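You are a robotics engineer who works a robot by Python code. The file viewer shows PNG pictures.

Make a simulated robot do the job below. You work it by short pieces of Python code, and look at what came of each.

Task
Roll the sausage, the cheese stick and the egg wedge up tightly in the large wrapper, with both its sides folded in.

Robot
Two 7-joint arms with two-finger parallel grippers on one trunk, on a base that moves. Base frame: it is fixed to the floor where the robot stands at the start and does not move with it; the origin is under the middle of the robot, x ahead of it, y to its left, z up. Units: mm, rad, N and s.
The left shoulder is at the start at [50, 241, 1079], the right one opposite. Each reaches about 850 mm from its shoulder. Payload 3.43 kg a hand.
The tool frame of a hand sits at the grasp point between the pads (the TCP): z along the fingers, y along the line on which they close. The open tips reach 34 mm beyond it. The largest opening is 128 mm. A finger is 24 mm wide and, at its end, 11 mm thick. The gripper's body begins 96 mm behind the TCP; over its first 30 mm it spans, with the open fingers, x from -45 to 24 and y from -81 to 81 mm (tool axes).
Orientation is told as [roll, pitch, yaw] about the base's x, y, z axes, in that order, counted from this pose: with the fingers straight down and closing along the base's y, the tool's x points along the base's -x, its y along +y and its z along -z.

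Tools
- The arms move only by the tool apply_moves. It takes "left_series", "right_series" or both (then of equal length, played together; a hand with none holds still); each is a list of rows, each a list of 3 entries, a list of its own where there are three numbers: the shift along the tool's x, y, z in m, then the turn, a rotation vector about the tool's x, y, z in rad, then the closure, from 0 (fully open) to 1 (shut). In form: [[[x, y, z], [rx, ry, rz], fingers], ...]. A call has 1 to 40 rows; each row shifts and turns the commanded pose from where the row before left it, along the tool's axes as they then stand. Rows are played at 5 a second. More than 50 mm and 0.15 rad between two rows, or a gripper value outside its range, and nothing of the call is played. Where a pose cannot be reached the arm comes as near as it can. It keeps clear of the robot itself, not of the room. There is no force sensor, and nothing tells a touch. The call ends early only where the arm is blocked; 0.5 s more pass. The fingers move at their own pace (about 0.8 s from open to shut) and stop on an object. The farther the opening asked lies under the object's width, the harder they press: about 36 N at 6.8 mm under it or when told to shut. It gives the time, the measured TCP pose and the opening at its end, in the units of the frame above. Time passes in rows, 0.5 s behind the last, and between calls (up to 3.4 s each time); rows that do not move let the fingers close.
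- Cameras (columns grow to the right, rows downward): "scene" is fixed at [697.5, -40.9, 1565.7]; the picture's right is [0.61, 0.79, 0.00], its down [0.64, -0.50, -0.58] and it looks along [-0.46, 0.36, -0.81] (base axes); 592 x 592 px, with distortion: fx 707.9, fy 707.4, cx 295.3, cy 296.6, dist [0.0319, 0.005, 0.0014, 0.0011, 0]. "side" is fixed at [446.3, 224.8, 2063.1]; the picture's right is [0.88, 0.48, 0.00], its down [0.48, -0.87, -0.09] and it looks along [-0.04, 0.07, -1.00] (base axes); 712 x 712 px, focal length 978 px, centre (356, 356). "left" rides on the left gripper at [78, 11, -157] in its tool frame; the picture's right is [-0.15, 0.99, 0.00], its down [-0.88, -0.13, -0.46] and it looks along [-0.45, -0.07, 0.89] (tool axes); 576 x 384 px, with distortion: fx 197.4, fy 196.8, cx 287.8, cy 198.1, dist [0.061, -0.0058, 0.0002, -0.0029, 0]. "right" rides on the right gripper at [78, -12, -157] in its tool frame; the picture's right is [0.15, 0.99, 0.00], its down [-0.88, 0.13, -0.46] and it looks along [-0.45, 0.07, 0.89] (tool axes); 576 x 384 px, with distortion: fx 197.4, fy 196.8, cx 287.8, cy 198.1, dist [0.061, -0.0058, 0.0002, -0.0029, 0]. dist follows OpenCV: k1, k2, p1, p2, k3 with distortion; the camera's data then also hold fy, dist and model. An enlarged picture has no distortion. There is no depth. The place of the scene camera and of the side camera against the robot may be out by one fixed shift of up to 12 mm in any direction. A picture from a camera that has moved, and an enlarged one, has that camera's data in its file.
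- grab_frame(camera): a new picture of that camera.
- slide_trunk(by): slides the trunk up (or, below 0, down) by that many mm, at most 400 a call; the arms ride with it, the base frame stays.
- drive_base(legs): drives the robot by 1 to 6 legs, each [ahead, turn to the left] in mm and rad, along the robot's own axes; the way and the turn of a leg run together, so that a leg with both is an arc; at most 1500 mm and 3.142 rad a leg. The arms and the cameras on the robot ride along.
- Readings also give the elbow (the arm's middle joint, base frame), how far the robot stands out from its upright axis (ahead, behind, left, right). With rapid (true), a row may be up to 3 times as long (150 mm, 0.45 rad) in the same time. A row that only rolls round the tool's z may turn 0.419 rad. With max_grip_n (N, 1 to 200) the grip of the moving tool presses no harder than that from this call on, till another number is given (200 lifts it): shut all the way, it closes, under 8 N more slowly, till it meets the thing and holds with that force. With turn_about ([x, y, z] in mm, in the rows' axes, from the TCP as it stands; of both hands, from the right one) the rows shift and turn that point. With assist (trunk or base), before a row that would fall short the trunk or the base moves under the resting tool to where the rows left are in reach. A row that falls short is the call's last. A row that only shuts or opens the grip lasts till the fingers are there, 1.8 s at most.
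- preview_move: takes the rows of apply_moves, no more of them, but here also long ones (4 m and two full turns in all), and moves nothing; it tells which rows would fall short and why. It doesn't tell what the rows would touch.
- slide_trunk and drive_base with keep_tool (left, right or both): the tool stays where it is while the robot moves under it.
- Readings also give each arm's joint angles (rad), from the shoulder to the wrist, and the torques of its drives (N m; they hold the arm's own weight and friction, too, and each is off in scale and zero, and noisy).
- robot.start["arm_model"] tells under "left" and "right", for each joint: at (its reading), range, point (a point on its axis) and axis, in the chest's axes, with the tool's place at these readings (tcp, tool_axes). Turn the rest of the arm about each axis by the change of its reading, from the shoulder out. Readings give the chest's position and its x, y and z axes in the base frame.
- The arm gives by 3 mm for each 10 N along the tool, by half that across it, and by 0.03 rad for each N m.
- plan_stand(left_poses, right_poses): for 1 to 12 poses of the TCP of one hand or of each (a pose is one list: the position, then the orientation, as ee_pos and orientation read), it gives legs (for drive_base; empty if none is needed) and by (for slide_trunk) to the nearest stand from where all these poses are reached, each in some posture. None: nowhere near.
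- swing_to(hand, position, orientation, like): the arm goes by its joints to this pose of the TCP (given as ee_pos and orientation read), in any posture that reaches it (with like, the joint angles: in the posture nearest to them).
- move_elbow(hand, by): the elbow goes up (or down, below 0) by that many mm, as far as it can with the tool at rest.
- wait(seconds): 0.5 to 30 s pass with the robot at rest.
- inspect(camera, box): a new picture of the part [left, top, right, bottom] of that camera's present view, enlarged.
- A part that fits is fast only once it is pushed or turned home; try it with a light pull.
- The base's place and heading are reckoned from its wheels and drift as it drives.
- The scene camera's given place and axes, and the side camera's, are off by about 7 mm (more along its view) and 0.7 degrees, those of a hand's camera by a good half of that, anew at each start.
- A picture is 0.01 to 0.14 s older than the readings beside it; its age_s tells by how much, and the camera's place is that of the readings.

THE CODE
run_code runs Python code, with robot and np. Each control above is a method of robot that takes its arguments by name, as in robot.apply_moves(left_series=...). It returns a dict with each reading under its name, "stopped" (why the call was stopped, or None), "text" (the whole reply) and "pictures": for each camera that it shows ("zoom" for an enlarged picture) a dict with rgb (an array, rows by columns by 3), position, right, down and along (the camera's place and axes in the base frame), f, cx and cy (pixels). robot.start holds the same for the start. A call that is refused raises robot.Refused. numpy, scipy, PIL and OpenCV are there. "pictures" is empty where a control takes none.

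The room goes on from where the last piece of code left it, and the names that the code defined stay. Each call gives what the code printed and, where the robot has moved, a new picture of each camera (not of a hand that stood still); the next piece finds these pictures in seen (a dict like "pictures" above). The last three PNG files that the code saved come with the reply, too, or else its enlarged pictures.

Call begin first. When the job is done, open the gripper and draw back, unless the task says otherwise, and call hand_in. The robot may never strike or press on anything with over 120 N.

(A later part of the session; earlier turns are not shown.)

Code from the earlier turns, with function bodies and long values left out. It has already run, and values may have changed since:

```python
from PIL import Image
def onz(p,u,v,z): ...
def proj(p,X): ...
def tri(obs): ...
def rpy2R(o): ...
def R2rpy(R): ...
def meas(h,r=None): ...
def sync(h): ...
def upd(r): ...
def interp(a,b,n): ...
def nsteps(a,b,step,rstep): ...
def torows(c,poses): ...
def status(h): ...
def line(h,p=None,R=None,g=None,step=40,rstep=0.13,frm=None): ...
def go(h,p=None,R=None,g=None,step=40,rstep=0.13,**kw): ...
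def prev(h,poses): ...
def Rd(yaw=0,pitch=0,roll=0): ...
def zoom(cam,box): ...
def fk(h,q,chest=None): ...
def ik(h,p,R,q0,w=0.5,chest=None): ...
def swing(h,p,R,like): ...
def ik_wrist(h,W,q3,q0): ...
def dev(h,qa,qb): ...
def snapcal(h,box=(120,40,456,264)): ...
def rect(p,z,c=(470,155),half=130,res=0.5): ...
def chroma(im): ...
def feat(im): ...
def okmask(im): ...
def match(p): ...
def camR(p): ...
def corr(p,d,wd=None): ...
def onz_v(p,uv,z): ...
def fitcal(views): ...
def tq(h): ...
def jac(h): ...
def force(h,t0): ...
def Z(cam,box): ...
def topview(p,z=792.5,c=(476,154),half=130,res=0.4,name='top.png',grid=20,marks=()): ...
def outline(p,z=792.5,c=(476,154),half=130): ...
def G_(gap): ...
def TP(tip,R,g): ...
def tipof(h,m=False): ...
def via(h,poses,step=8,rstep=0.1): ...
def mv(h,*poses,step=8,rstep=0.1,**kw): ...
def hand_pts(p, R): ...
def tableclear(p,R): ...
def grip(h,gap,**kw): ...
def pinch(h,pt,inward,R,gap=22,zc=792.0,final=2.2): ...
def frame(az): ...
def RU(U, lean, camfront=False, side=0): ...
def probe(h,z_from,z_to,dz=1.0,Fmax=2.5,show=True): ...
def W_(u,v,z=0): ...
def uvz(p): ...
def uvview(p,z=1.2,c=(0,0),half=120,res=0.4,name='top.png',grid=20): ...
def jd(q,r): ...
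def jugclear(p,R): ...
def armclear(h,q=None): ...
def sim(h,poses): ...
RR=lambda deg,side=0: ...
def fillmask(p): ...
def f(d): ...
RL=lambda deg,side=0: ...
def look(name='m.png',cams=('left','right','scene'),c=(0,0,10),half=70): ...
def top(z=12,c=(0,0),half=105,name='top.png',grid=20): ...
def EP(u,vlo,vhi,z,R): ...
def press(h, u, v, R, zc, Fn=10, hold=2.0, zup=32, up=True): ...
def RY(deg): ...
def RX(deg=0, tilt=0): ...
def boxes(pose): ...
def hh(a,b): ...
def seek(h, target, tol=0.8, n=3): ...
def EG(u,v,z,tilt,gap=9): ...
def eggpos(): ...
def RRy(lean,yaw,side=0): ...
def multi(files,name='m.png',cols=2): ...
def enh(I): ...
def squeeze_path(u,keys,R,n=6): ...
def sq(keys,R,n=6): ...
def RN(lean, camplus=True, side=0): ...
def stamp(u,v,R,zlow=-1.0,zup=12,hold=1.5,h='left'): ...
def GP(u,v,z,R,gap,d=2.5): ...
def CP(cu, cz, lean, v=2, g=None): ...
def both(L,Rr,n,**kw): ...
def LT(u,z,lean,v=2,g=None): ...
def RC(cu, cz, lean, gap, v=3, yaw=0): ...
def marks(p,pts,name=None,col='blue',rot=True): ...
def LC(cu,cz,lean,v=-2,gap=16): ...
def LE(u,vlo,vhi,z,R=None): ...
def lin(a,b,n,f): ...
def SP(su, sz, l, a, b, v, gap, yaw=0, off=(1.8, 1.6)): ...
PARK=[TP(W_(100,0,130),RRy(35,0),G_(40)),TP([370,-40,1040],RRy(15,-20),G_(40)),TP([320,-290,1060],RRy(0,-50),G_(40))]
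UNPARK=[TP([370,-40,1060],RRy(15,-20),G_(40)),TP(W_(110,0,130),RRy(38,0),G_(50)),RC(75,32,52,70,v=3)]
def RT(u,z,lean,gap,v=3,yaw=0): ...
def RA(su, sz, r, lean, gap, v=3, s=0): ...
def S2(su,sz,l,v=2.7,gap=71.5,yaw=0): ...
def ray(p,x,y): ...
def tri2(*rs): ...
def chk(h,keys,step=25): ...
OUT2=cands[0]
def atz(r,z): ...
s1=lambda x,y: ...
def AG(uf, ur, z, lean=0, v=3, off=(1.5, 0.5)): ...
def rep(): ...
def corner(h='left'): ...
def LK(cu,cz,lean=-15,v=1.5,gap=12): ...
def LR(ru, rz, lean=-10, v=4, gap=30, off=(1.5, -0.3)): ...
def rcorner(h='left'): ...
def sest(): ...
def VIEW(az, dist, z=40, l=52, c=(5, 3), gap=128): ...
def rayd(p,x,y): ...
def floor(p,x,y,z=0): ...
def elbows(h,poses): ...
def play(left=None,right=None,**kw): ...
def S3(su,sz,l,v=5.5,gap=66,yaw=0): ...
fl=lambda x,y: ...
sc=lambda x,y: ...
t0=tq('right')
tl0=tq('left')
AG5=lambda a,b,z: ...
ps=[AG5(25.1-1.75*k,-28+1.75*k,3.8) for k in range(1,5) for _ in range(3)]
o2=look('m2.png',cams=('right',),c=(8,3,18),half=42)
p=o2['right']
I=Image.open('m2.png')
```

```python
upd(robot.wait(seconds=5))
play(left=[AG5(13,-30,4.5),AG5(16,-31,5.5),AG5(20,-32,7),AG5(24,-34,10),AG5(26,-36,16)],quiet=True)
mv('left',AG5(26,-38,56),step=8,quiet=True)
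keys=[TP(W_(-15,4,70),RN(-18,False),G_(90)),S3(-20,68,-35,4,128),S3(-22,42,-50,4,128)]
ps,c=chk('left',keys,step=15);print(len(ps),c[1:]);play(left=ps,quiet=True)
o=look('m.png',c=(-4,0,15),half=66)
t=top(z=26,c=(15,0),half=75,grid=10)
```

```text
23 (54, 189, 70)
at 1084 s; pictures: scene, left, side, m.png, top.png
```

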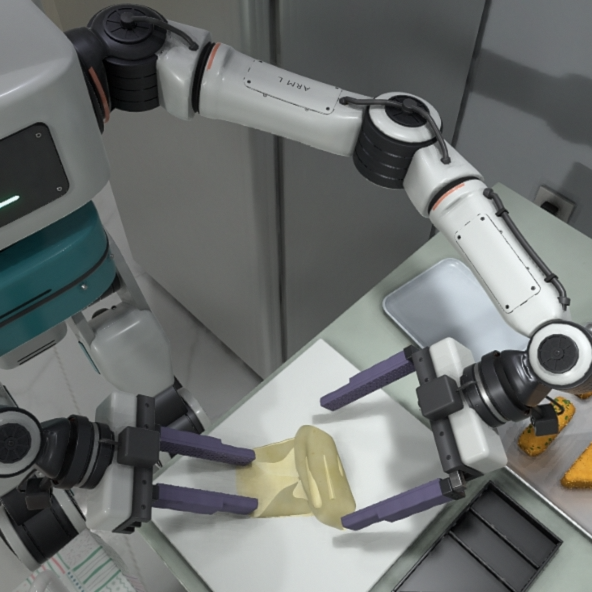

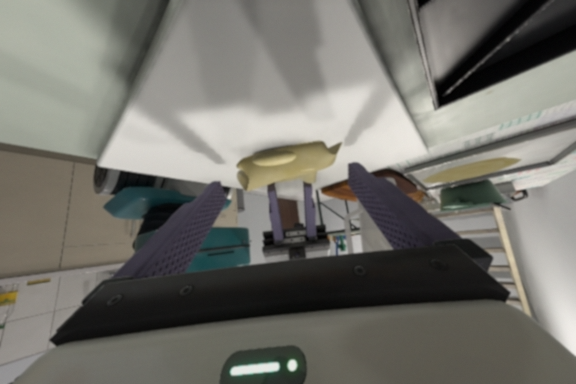

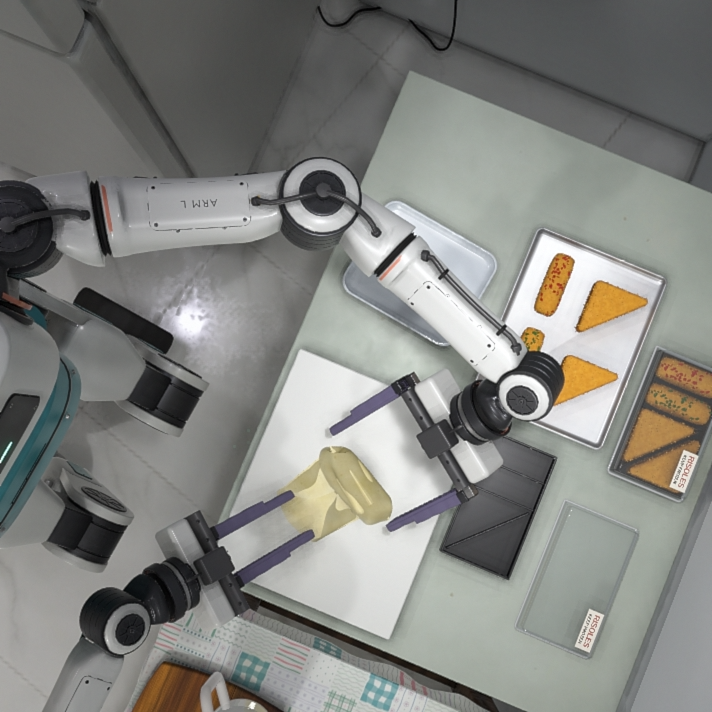

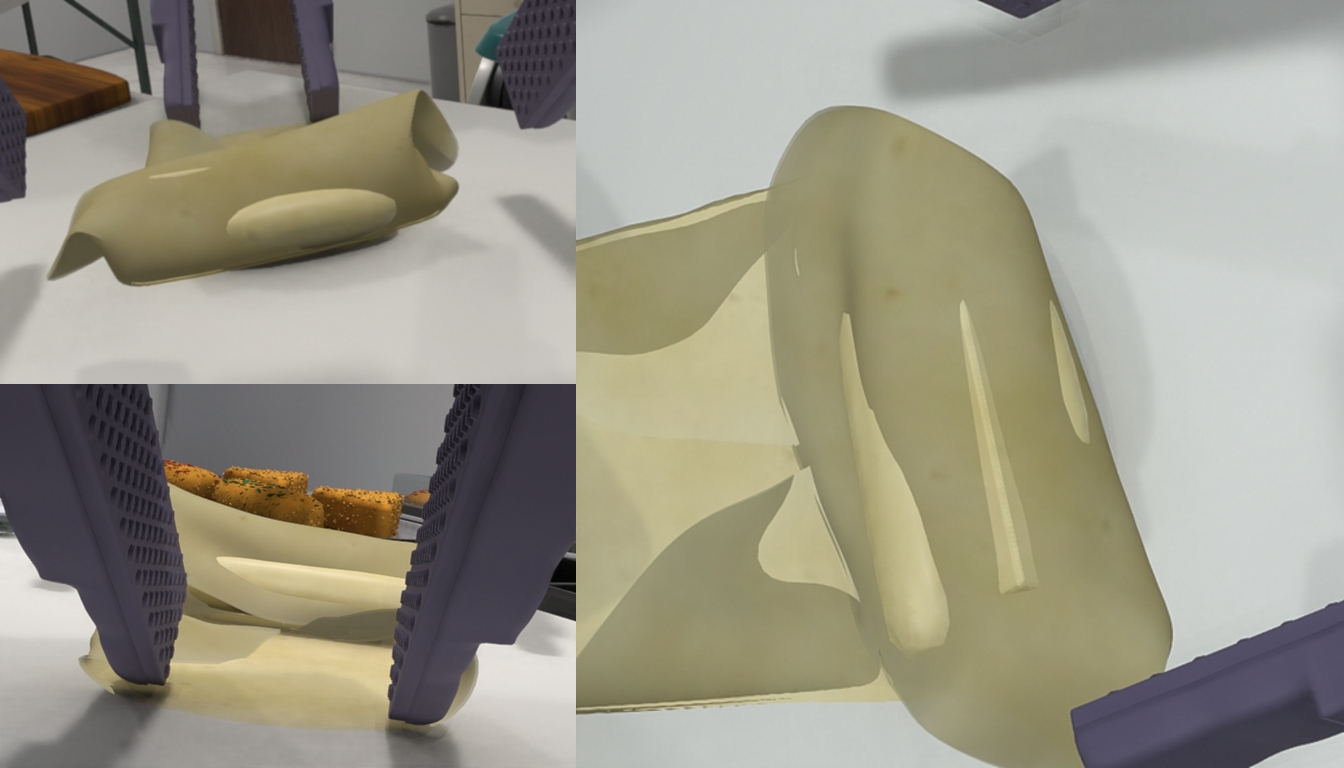

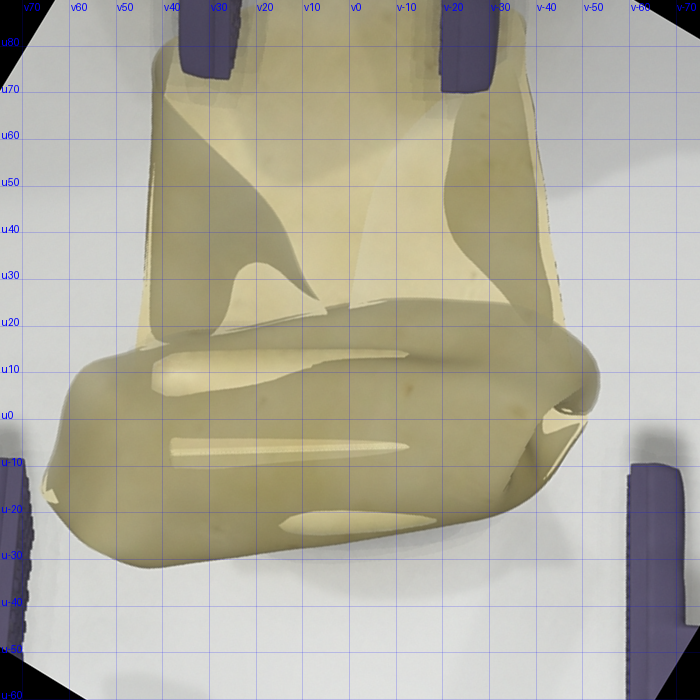

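```python
A_,B_=5.5,0.0
def S3(su,sz,l,v=5.5,gap=65,yaw=0): return SP(su,sz,l,A_,B_,v,gap,yaw,off=(1.0,-0.3))
mv('left',S3(-7,28,-50,6.5,128),step=5,quiet=True);s=sest()
play(left=lin((-7,28,-50,6.5,128),(-6.5,23,-50,6.5,100),8,S3),quiet=True);grip('left',100);s=sest()
o1=look('m1.png',c=(-4,0,15),half=66)
grip('left',65);s=sest()
o=look('m.png',c=(-4,0,15),half=66)
```

```text
lean -50.0 grip point [-7.3 28.8] v 7.1 tip [-3.1  7.1 25.2] low corner z 16.0 gap 125.7
left gap 100.9
lean -49.9 grip point [-5.  23.3] v 7.1 tip [-0.8  7.1 19.8] low corner z 10.6 gap 100.9
left gap 70.5
lean -49.7 grip point [-4.8 23.7] v 7.2 tip [-0.6  7.2 20.1] low corner z 11.0 gap 70.5
at 1092 s; pictures: scene, left, side, m1.png, m.png
```

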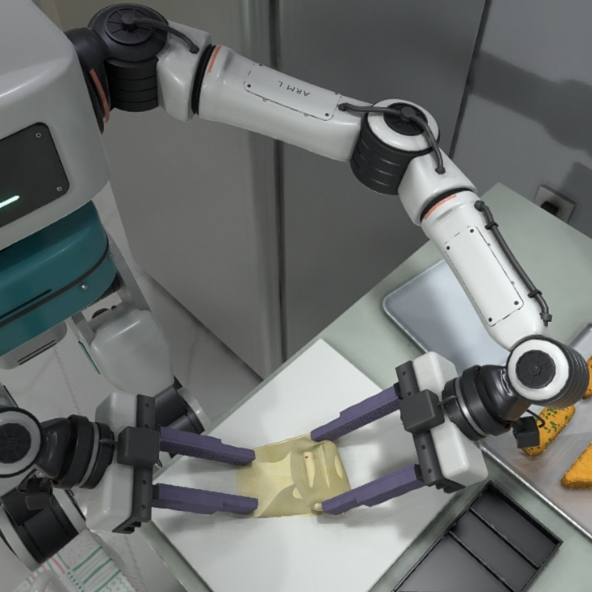

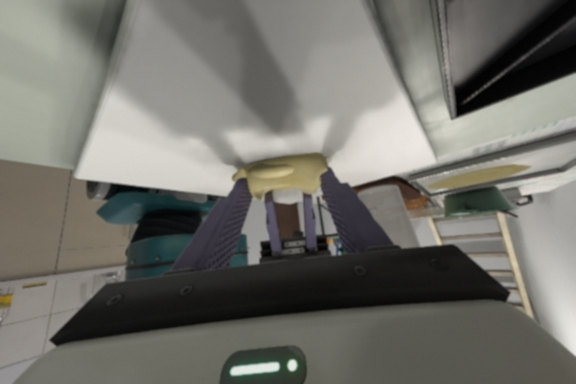

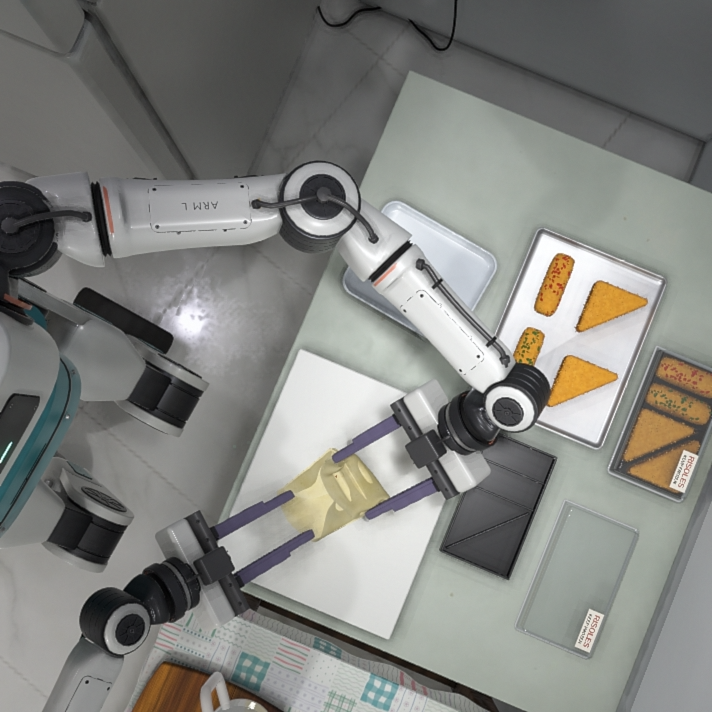

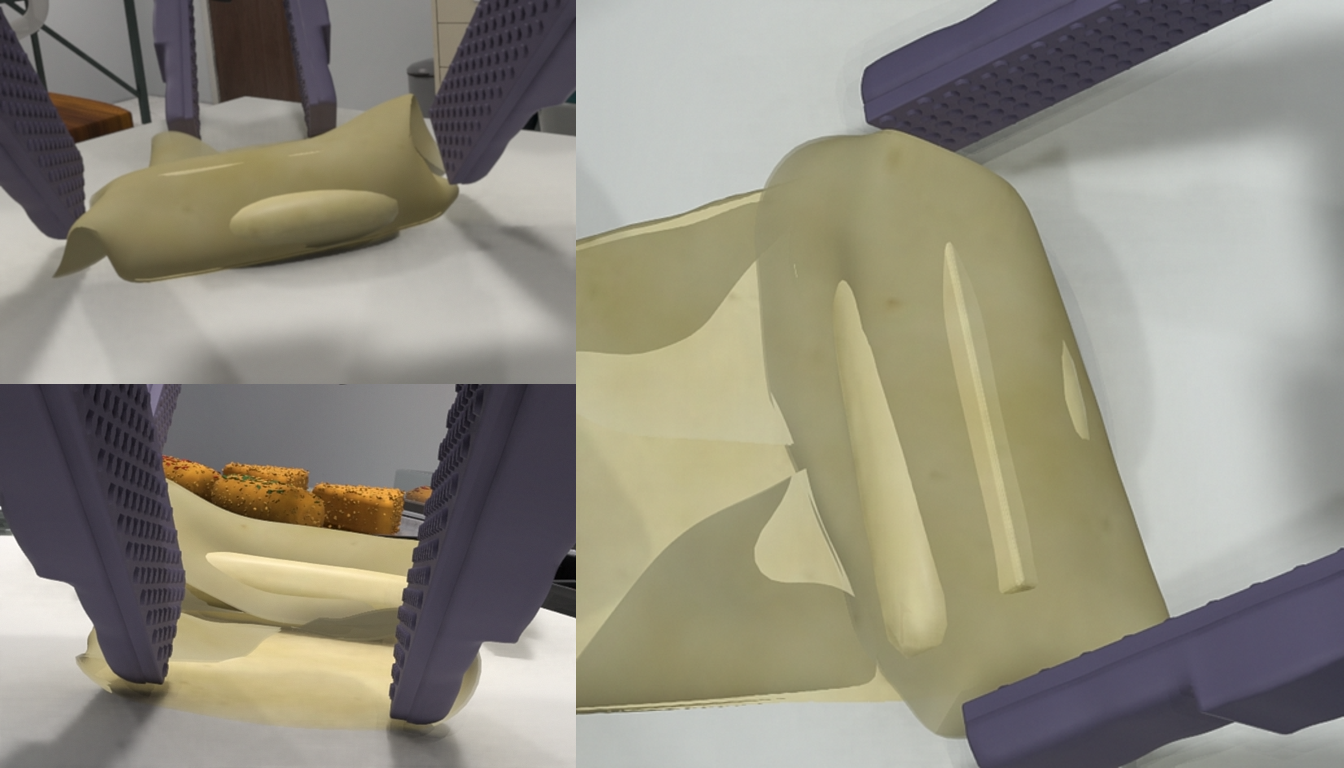

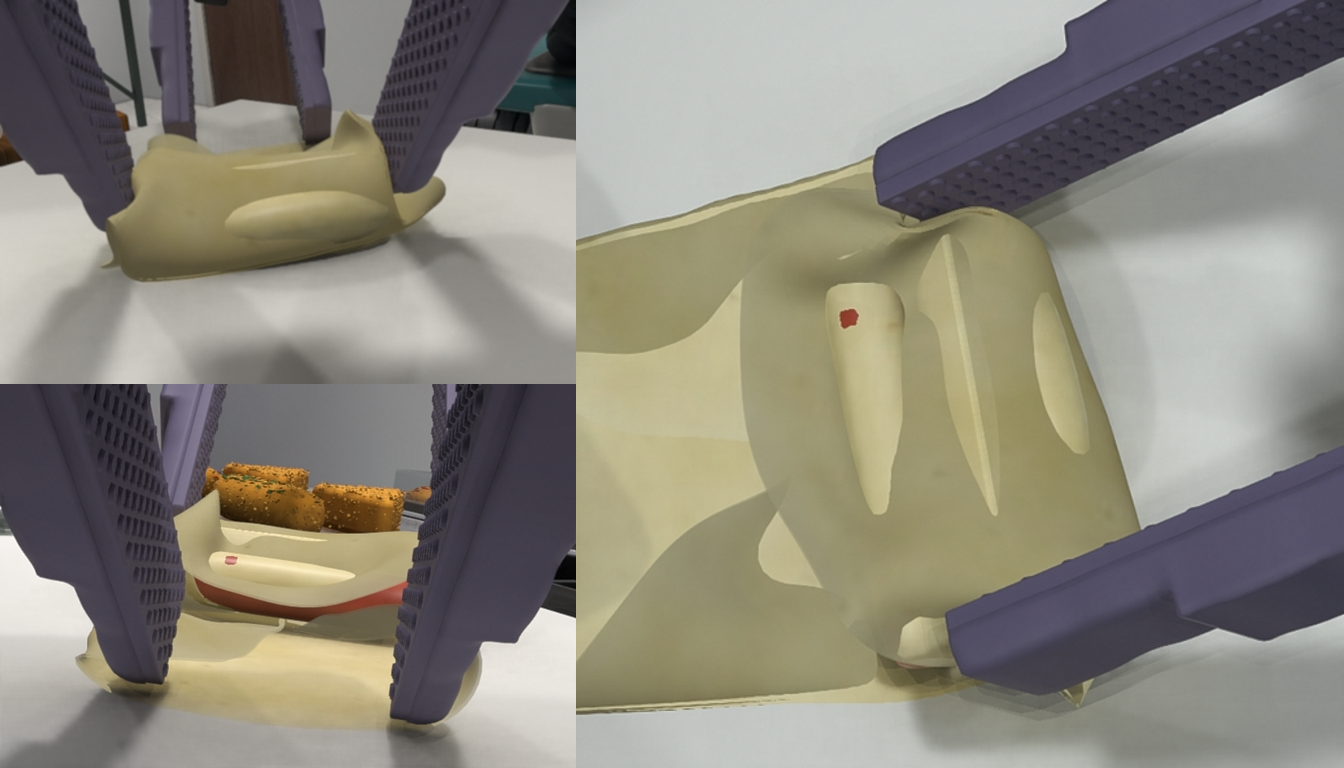

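```python
o2=look('m2.png',cams=('scene',),c=(6,42,12),half=28)
I=Image.open('m2.png');I.resize((900,900),Image.BICUBIC).save('m2.png')
t=top(z=15,c=(10,5),half=60,grid=10)
```

```text
at 1092 s; pictures: m2.png, top.png
```

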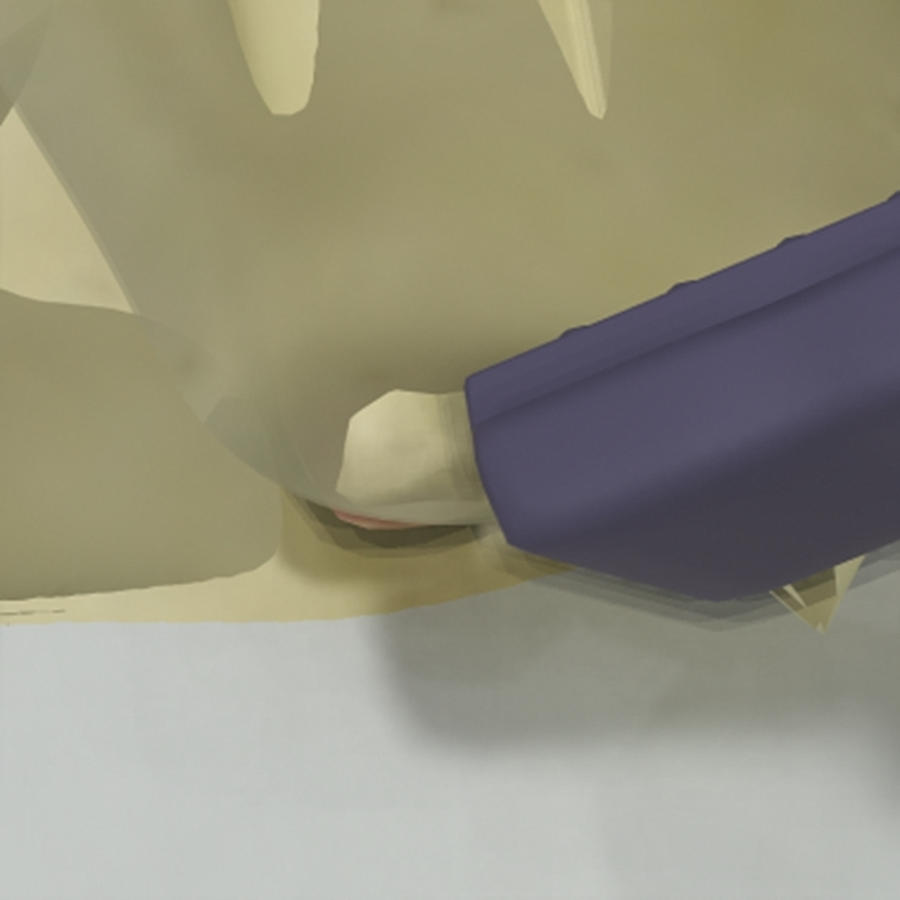

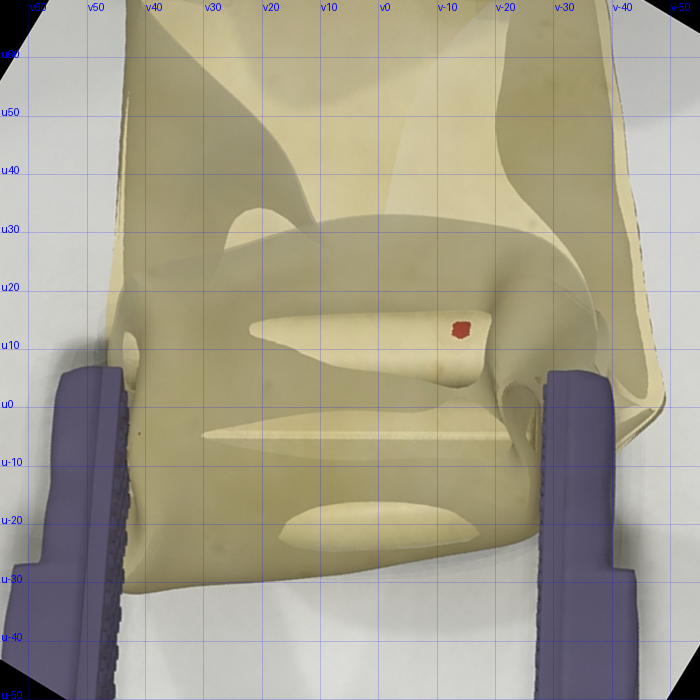

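```python
ps=lin((-6.5,23,-50,6.5),(0.5,27,-35,5.5),5,S3)+lin((0.5,27,-35,5.5),(8,29,-20,4.5),5,S3)+lin((8,29,-20,4.5),(18,29.5,0,3.5),6,S3)
play(left=ps,quiet=True);s=sest()
o=look('m.png',c=(14,0,15),half=66)
```

```text
lean -0.2 grip point [19.2 30.9] v 3.3 tip [19.2  3.3 25.4] low corner z 25.4 gap 70.5
at 1095 s; pictures: scene, left, side, m.png
```

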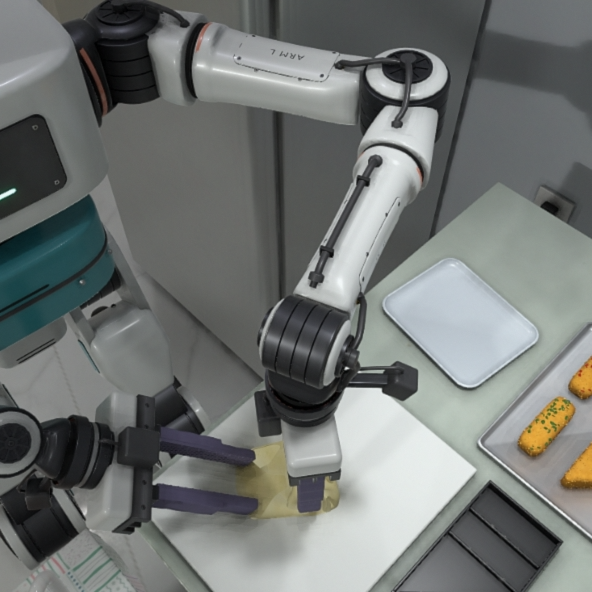

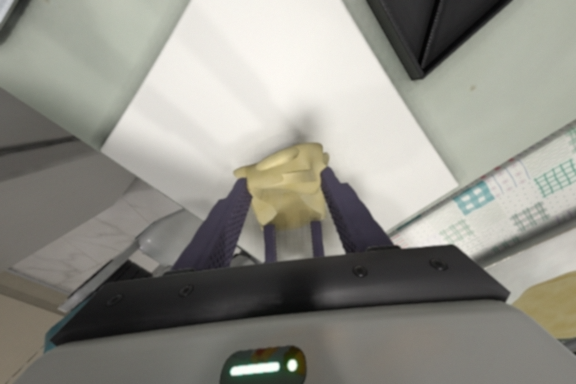

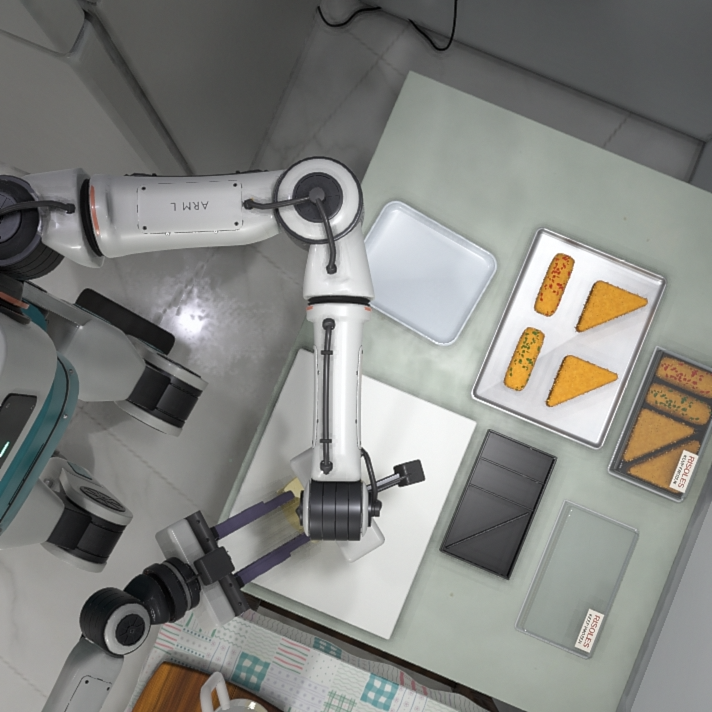

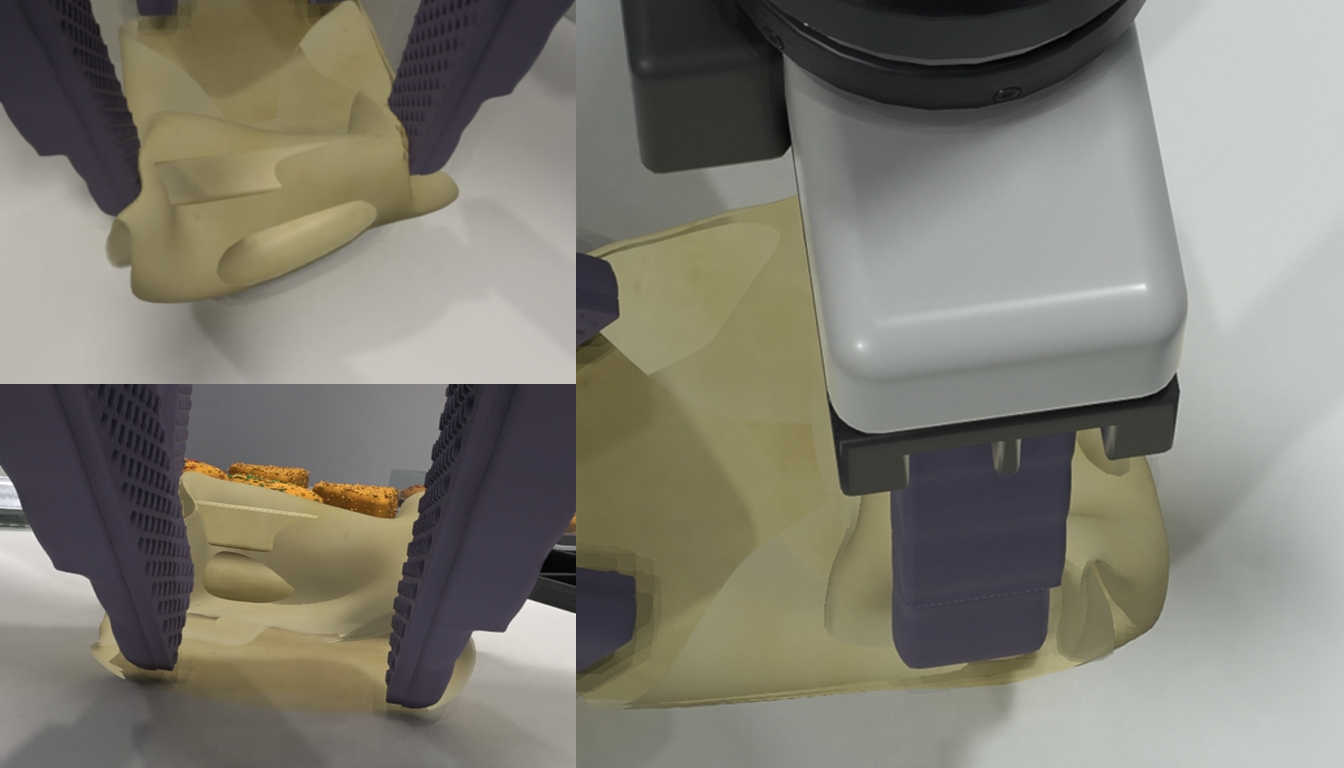

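```python
mv('right',RC(86,14,54,44,v=3,yaw=-3),step=4,quiet=True)
ps,c=chk('right',[RC(135,36,53,70,v=-5,yaw=-18)]+OUT2,step=22);print(len(ps),c)
if c[1]>8 and c[2]>15:
    play(right=ps,quiet=True)
    ps=lin((18,29.5,0,3.5),(32,29,25,2.5),7,S3)+lin((32,29,25,2.5),(44,25,45,2),6,S3)+lin((44,25,45,2),(49,18,52,2),4,S3);print(prev('left',ps)[:150])
    play(left=ps,quiet=True);s=sest()
    o=look('m.png',cams=('left','scene'),c=(35,0,15),half=62)
    t=top(z=20,c=(40,0),half=70,grid=10)
```

```text
26 (84, 27, 30, 50)
every row is in reach
lean 51.9 grip point [49.6 18.8] v 0.6 tip [45.3  0.6 15.4] low corner z 6.0 gap 69.9
at 1106 s; pictures: scene, right, left, side, m.png, top.png
```

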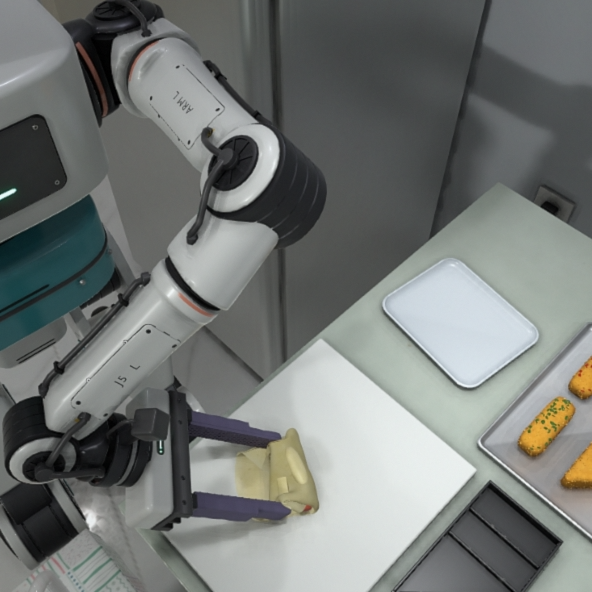

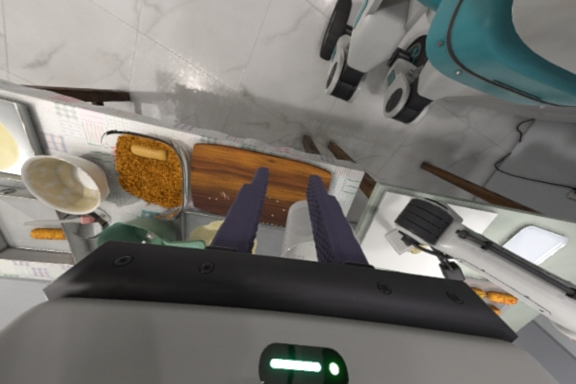

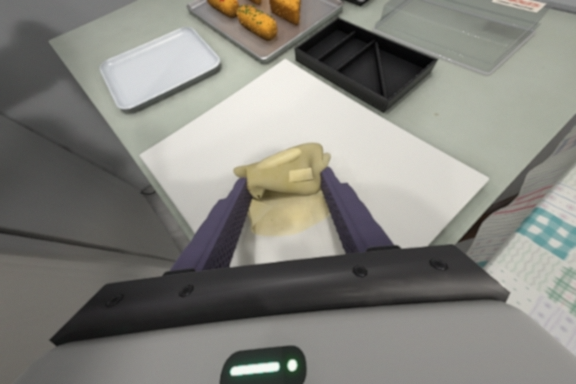

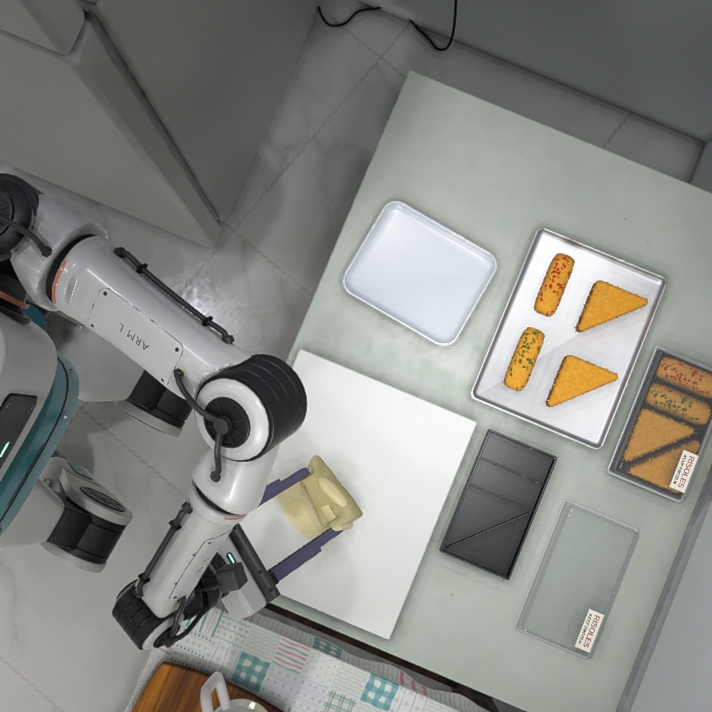

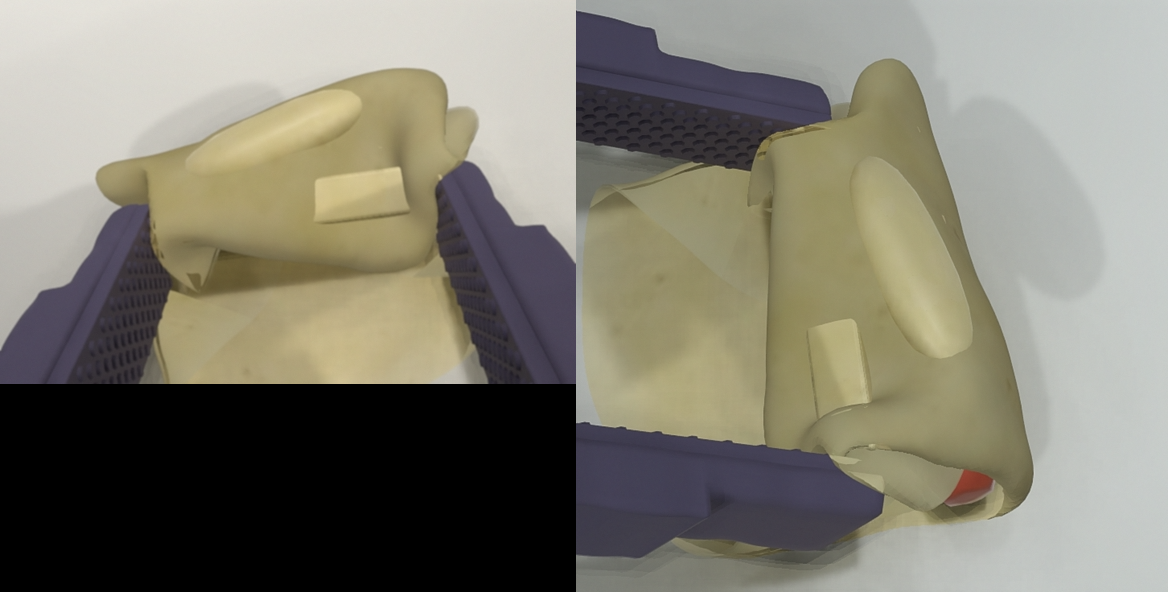

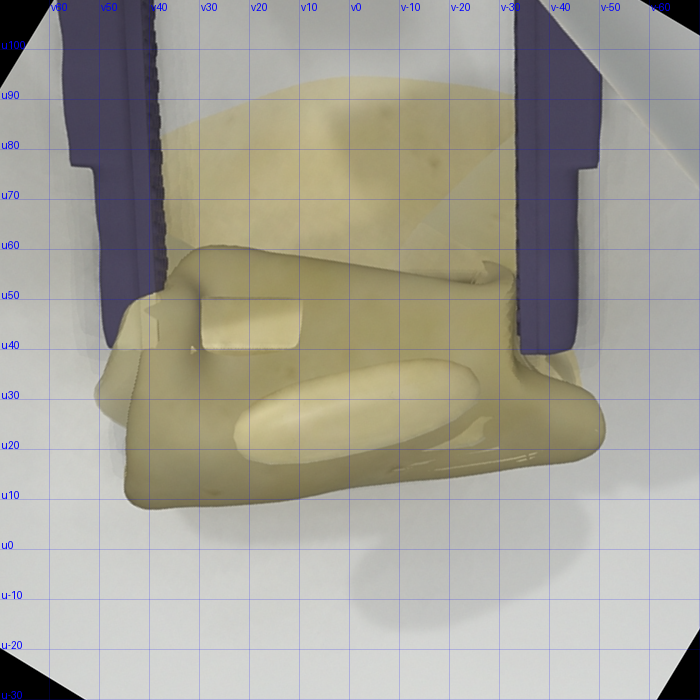

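```python
play(left=lin((49,18,52,2,71),(49,18.5,52,2,90),5,S3)+lin((49,18.5,52,2,90),(52,22,52,2,128),5,S3),quiet=True)
play(left=lin((52,22,52,2,128),(75,62,48,2,128),6,S3),quiet=True)
o=look('m.png',cams=('left','scene'),c=(35,0,15),half=66)
t=top(z=20,c=(40,0),half=70,grid=10)
```

```text
at 1112 s; pictures: scene, left, side, m.png, top.png
```

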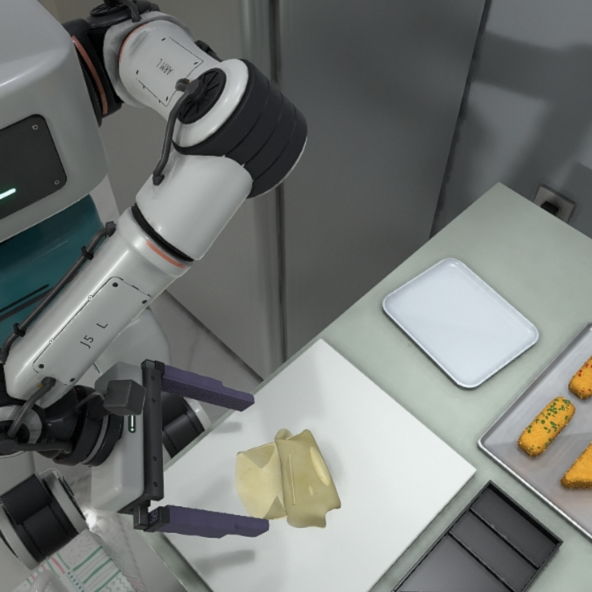

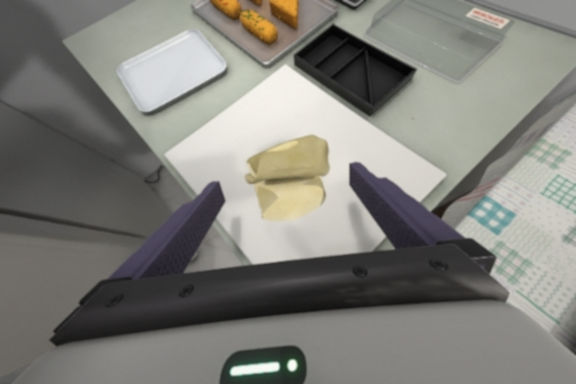

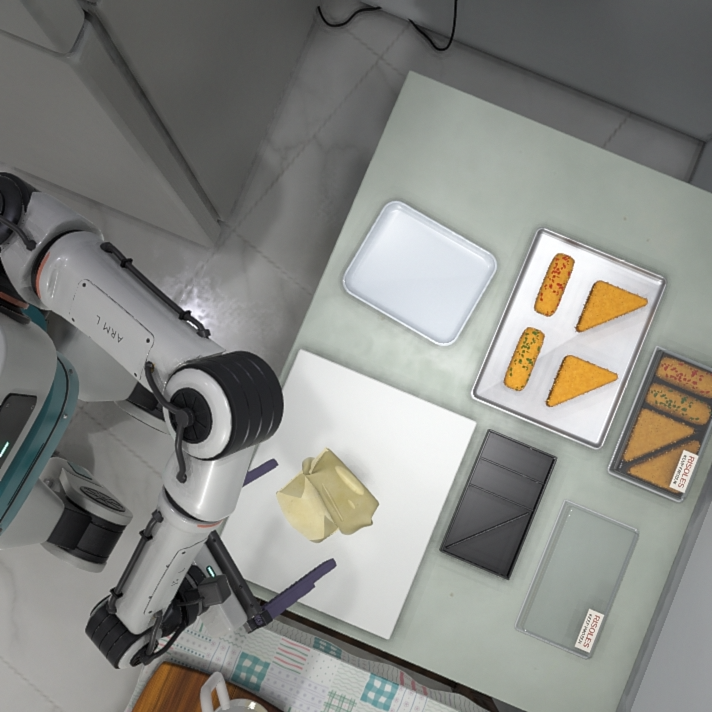

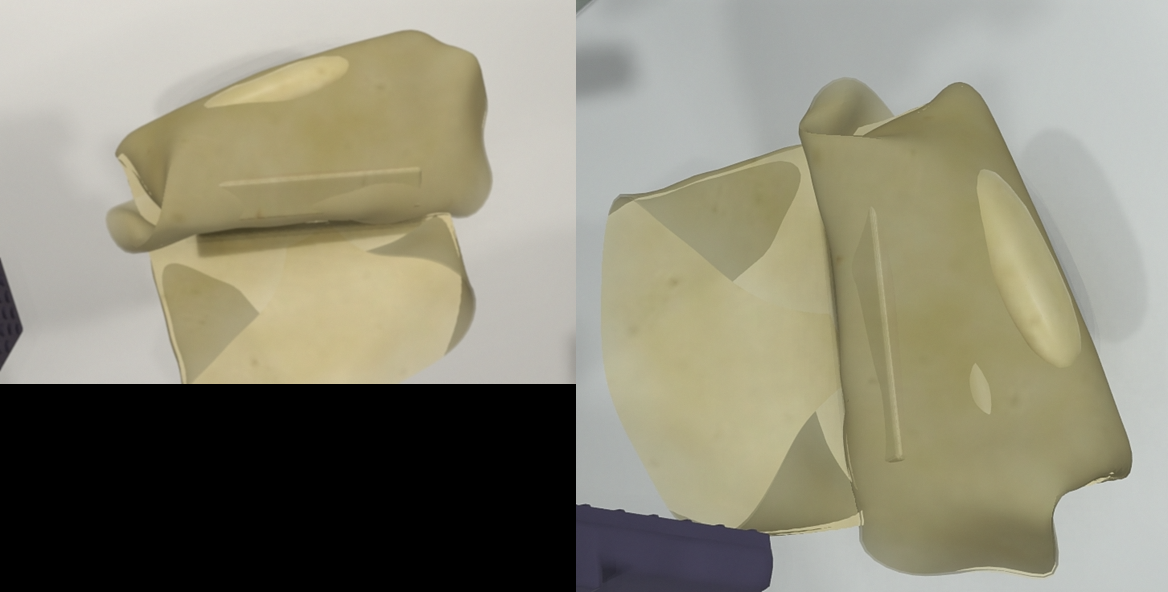

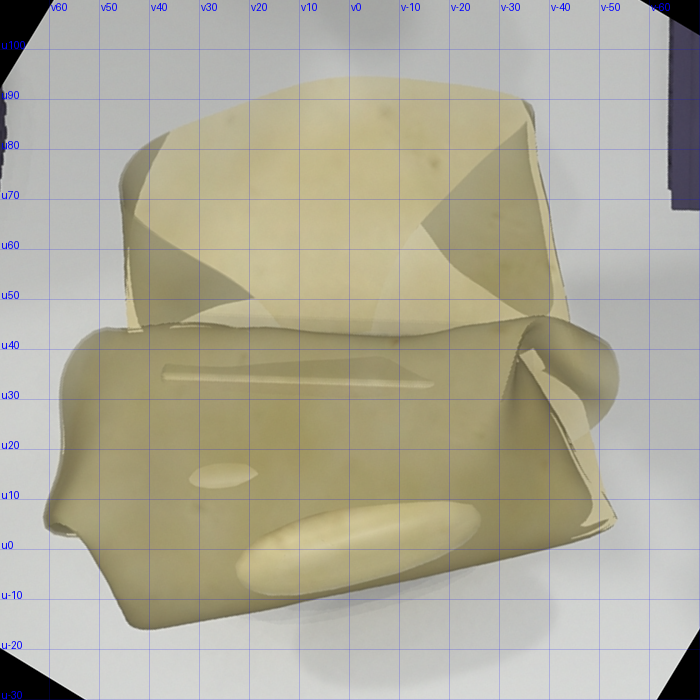

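```python
t=top(z=12,c=(25,5),half=95,name='top.png')
o=look('m.png',cams=('left','scene'),c=(25,5,12),half=70)
print(PARK,UNPARK,OUT2)
```

```text
[(array([416.87836571,  69.24063042, 949.15116951]), array([[-0.40957602, -0.8660254 ,  0.28678822],
       [-0.70940648,  0.5       ,  0.49673176],
       [-0.57357644,  0.        , -0.81915204]]), 0.6875), (array([ 363.2589257 ,  -45.65643296, 1072.84147809]), array([[-0.73994211, -0.64278761,  0.19826689],
       [-0.62088515,  0.76604444,  0.16636568],
       [-0.25881905,  0.        , -0.96592583]]), 0.6875), (array([ 320., -290., 1094.]), array([[-0.98480775, -0.17364818,  0.        ],
       [-0.17364818,  0.98480775,  0.        ],
       [ 0.        ,  0.        , -1.        ]]), 0.6875)] [(array([ 363.2589257 ,  -45.65643296, 1092.84147809]), array([[-0.73994211, -0.64278761,  0.19826689],
       [-0.62088515,  0.76604444,  0.16636568],
       [-0.25881905,  0.        , -0.96592583]]), 0.6875), (array([411.16292004,  59.34118815, 948.09236562]), array([[-0.39400538, -0.8660254 ,  0.30783074],
       [-0.68243733,  0.5       ,  0.53317848],
       [-0.61566148,  0.        , -0.78801075]]), 0.609375), (array([432.02502738,  89.475418  , 853.6886192 ]), array([[-0.30783074, -0.8660254 ,  0.39400538],
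       [-0.53317848,  0.5       ,  0.68243733],
       [-0.78801075,  0.        , -0.61566148]]), 0.453125)] [(array([375.4078311 ,   0.66510043, 865.82691193]), array([[-0.50865005, -0.69465837,  0.50865005],
       [-0.49119764,  0.7193398 ,  0.49119764],
       [-0.70710678,  0.        , -0.70710678]]), 0.609375), (array([354.4043229 , -48.20212594, 917.1858839 ]), array([[-0.71418028, -0.61566148,  0.33302773],
       [-0.55797879,  0.78801075,  0.26018978],
       [-0.42261826,  0.        , -0.90630779]]), 0.6875), (array([ 327.13309458, -101.47085347, 1026.63919155]), array([[-0.8575973 , -0.5       ,  0.12052744],
       [-0.49513403,  0.8660254 ,  0.06958655],
       [-0.1391731 ,  0.        , -0.99026807]]), 0.6875), (array([ 320., -290., 1094.]), array([[-0.98480775, -0.17364818,  0.        ],
       [-0.17364818,  0.98480775,  0.        ],
       [ 0.        ,  0.        , -1.        ]]), 0.6875)]
at 1112 s; pictures: top.png, m.png
```

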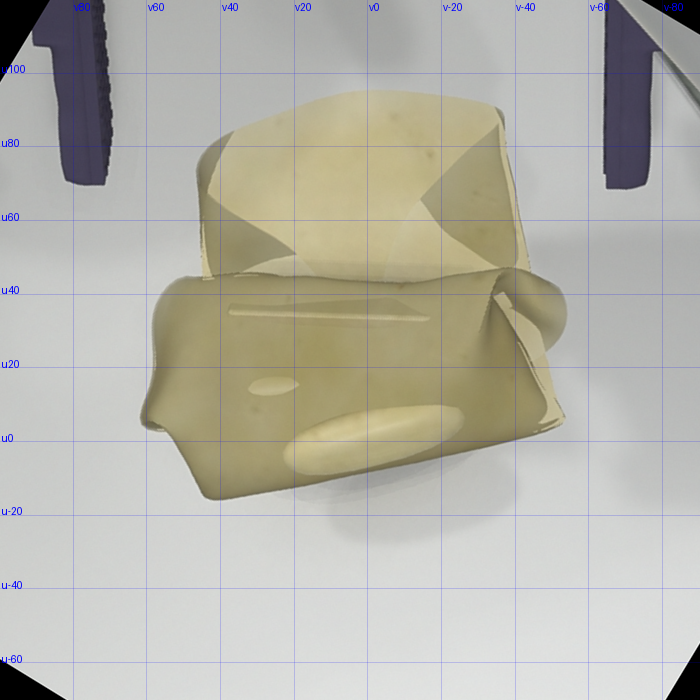

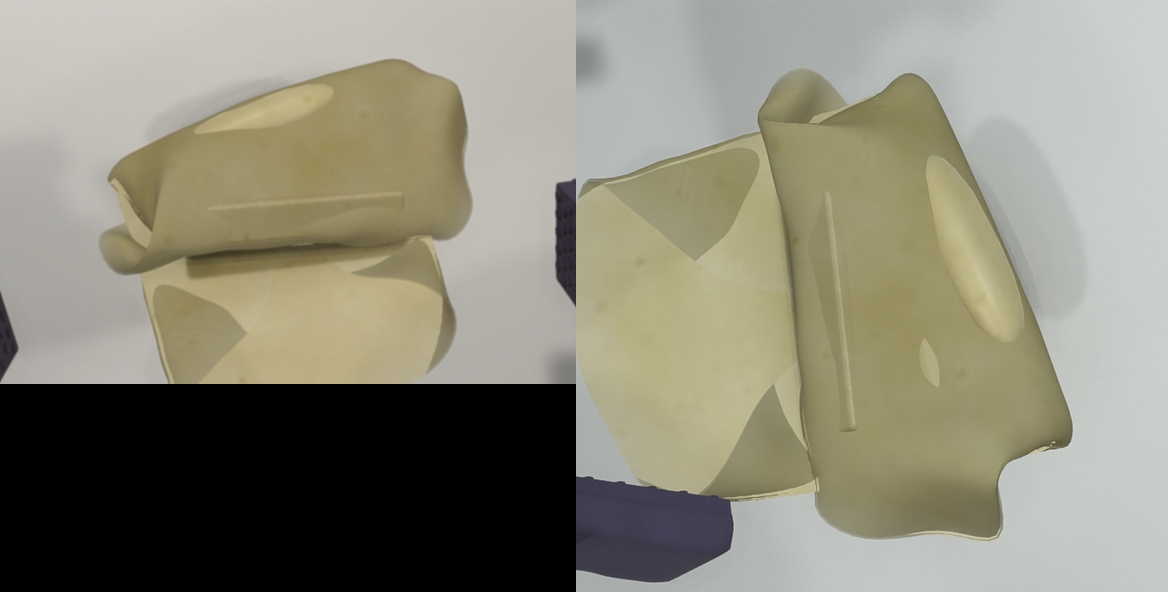

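```python
for k in o: print(k,o[k]['rgb'].shape,np.array(o[k]['down']).round(2))
```

```text
left (384, 576, 3) [-0.58 -0.74 -0.34]
scene (592, 592, 3) [ 0.64 -0.51 -0.58]
at 1112 s; pictures: none, as the robot has not moved
```

```python
L=o['left'];S=o['scene']
def rs(x,y): return ray(S,x-576,y)
print('cheese B',tri2(ray(L,403,193),rs(850,430)))
print('cheese A',tri2(ray(L,210,208),rs(827,191)))
print('egg A',tri2(ray(L,195,131),rs(931,157)))
print('egg B',tri2(ray(L,333,90),rs(1013,341)))
print('rear B corner',tri2(ray(L,393,60),rs(1068,443)))
print('A rear',tri2(ray(L,110,180),rs(908,74)))
print('hood B rear',tri2(ray(L,458,85),rs(1000,535)))
print('ear A',tri2(ray(L,100,245),rs(803,69)))
```

```text
cheese B (array([35.3, 37.9, 19.2]), [0.2, 0.2])
cheese A (array([ 32.8, -18.3,  22.9]), [0.2, 0.2])
egg A (array([  7.6, -21.1,  25.9]), [1.0, 1.0])
egg B (array([-5.2, 22.1, 17.2]), [0.1, 0.1])
rear B corner (array([-15.3,  44.1,  11.8]), [2.0, 2.0])
A rear (array([  7.8, -52.5,   6.4]), [0.5, 0.5])
hood B rear (array([ 2.9, 62.6, 16.8]), [3.9, 3.9])
ear A (array([ 33.7, -54.8,  12.4]), [0.6, 0.6])
at 1112 s; pictures: none, as the robot has not moved
```

```python
def LD(cu,cz,lean=20,v=3,gap=14):
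    # left pose by the front (low) fingertip corner, lean>0
    a=np.radians(lean)
    return TP(W_(cu-12*np.cos(a)+1.0,v,cz+12*np.sin(a)-0.3),RL(lean),G_(gap))
ps,c=chk('left',[LD(45,50,20),LD(41,28,20)],step=12);print(c)
play(left=ps,quiet=True);t0=tq('left')
for z in(23,21,19.5,18):
    mv('left',LD(41,z,20),step=2,quiet=True);print(z,corner(),force('left',t0).round(1))
o=look('m.png',cams=('left','scene'),c=(25,5,12),half=70)
```

```text
(80, 120, 28, 103)
23 [42.5  3.5 24.3] [0.9 0.4 1.2]
21 [42.5  2.8 22.9] [-0.4  1.7  2.3]
19.5 [42.1  2.5 19.7] [-0.1  0.9  2.3]
18 [42.   3.4 19. ] [-0.2  0.1  1.6]
at 1119 s; pictures: scene, left, side, m.png
```

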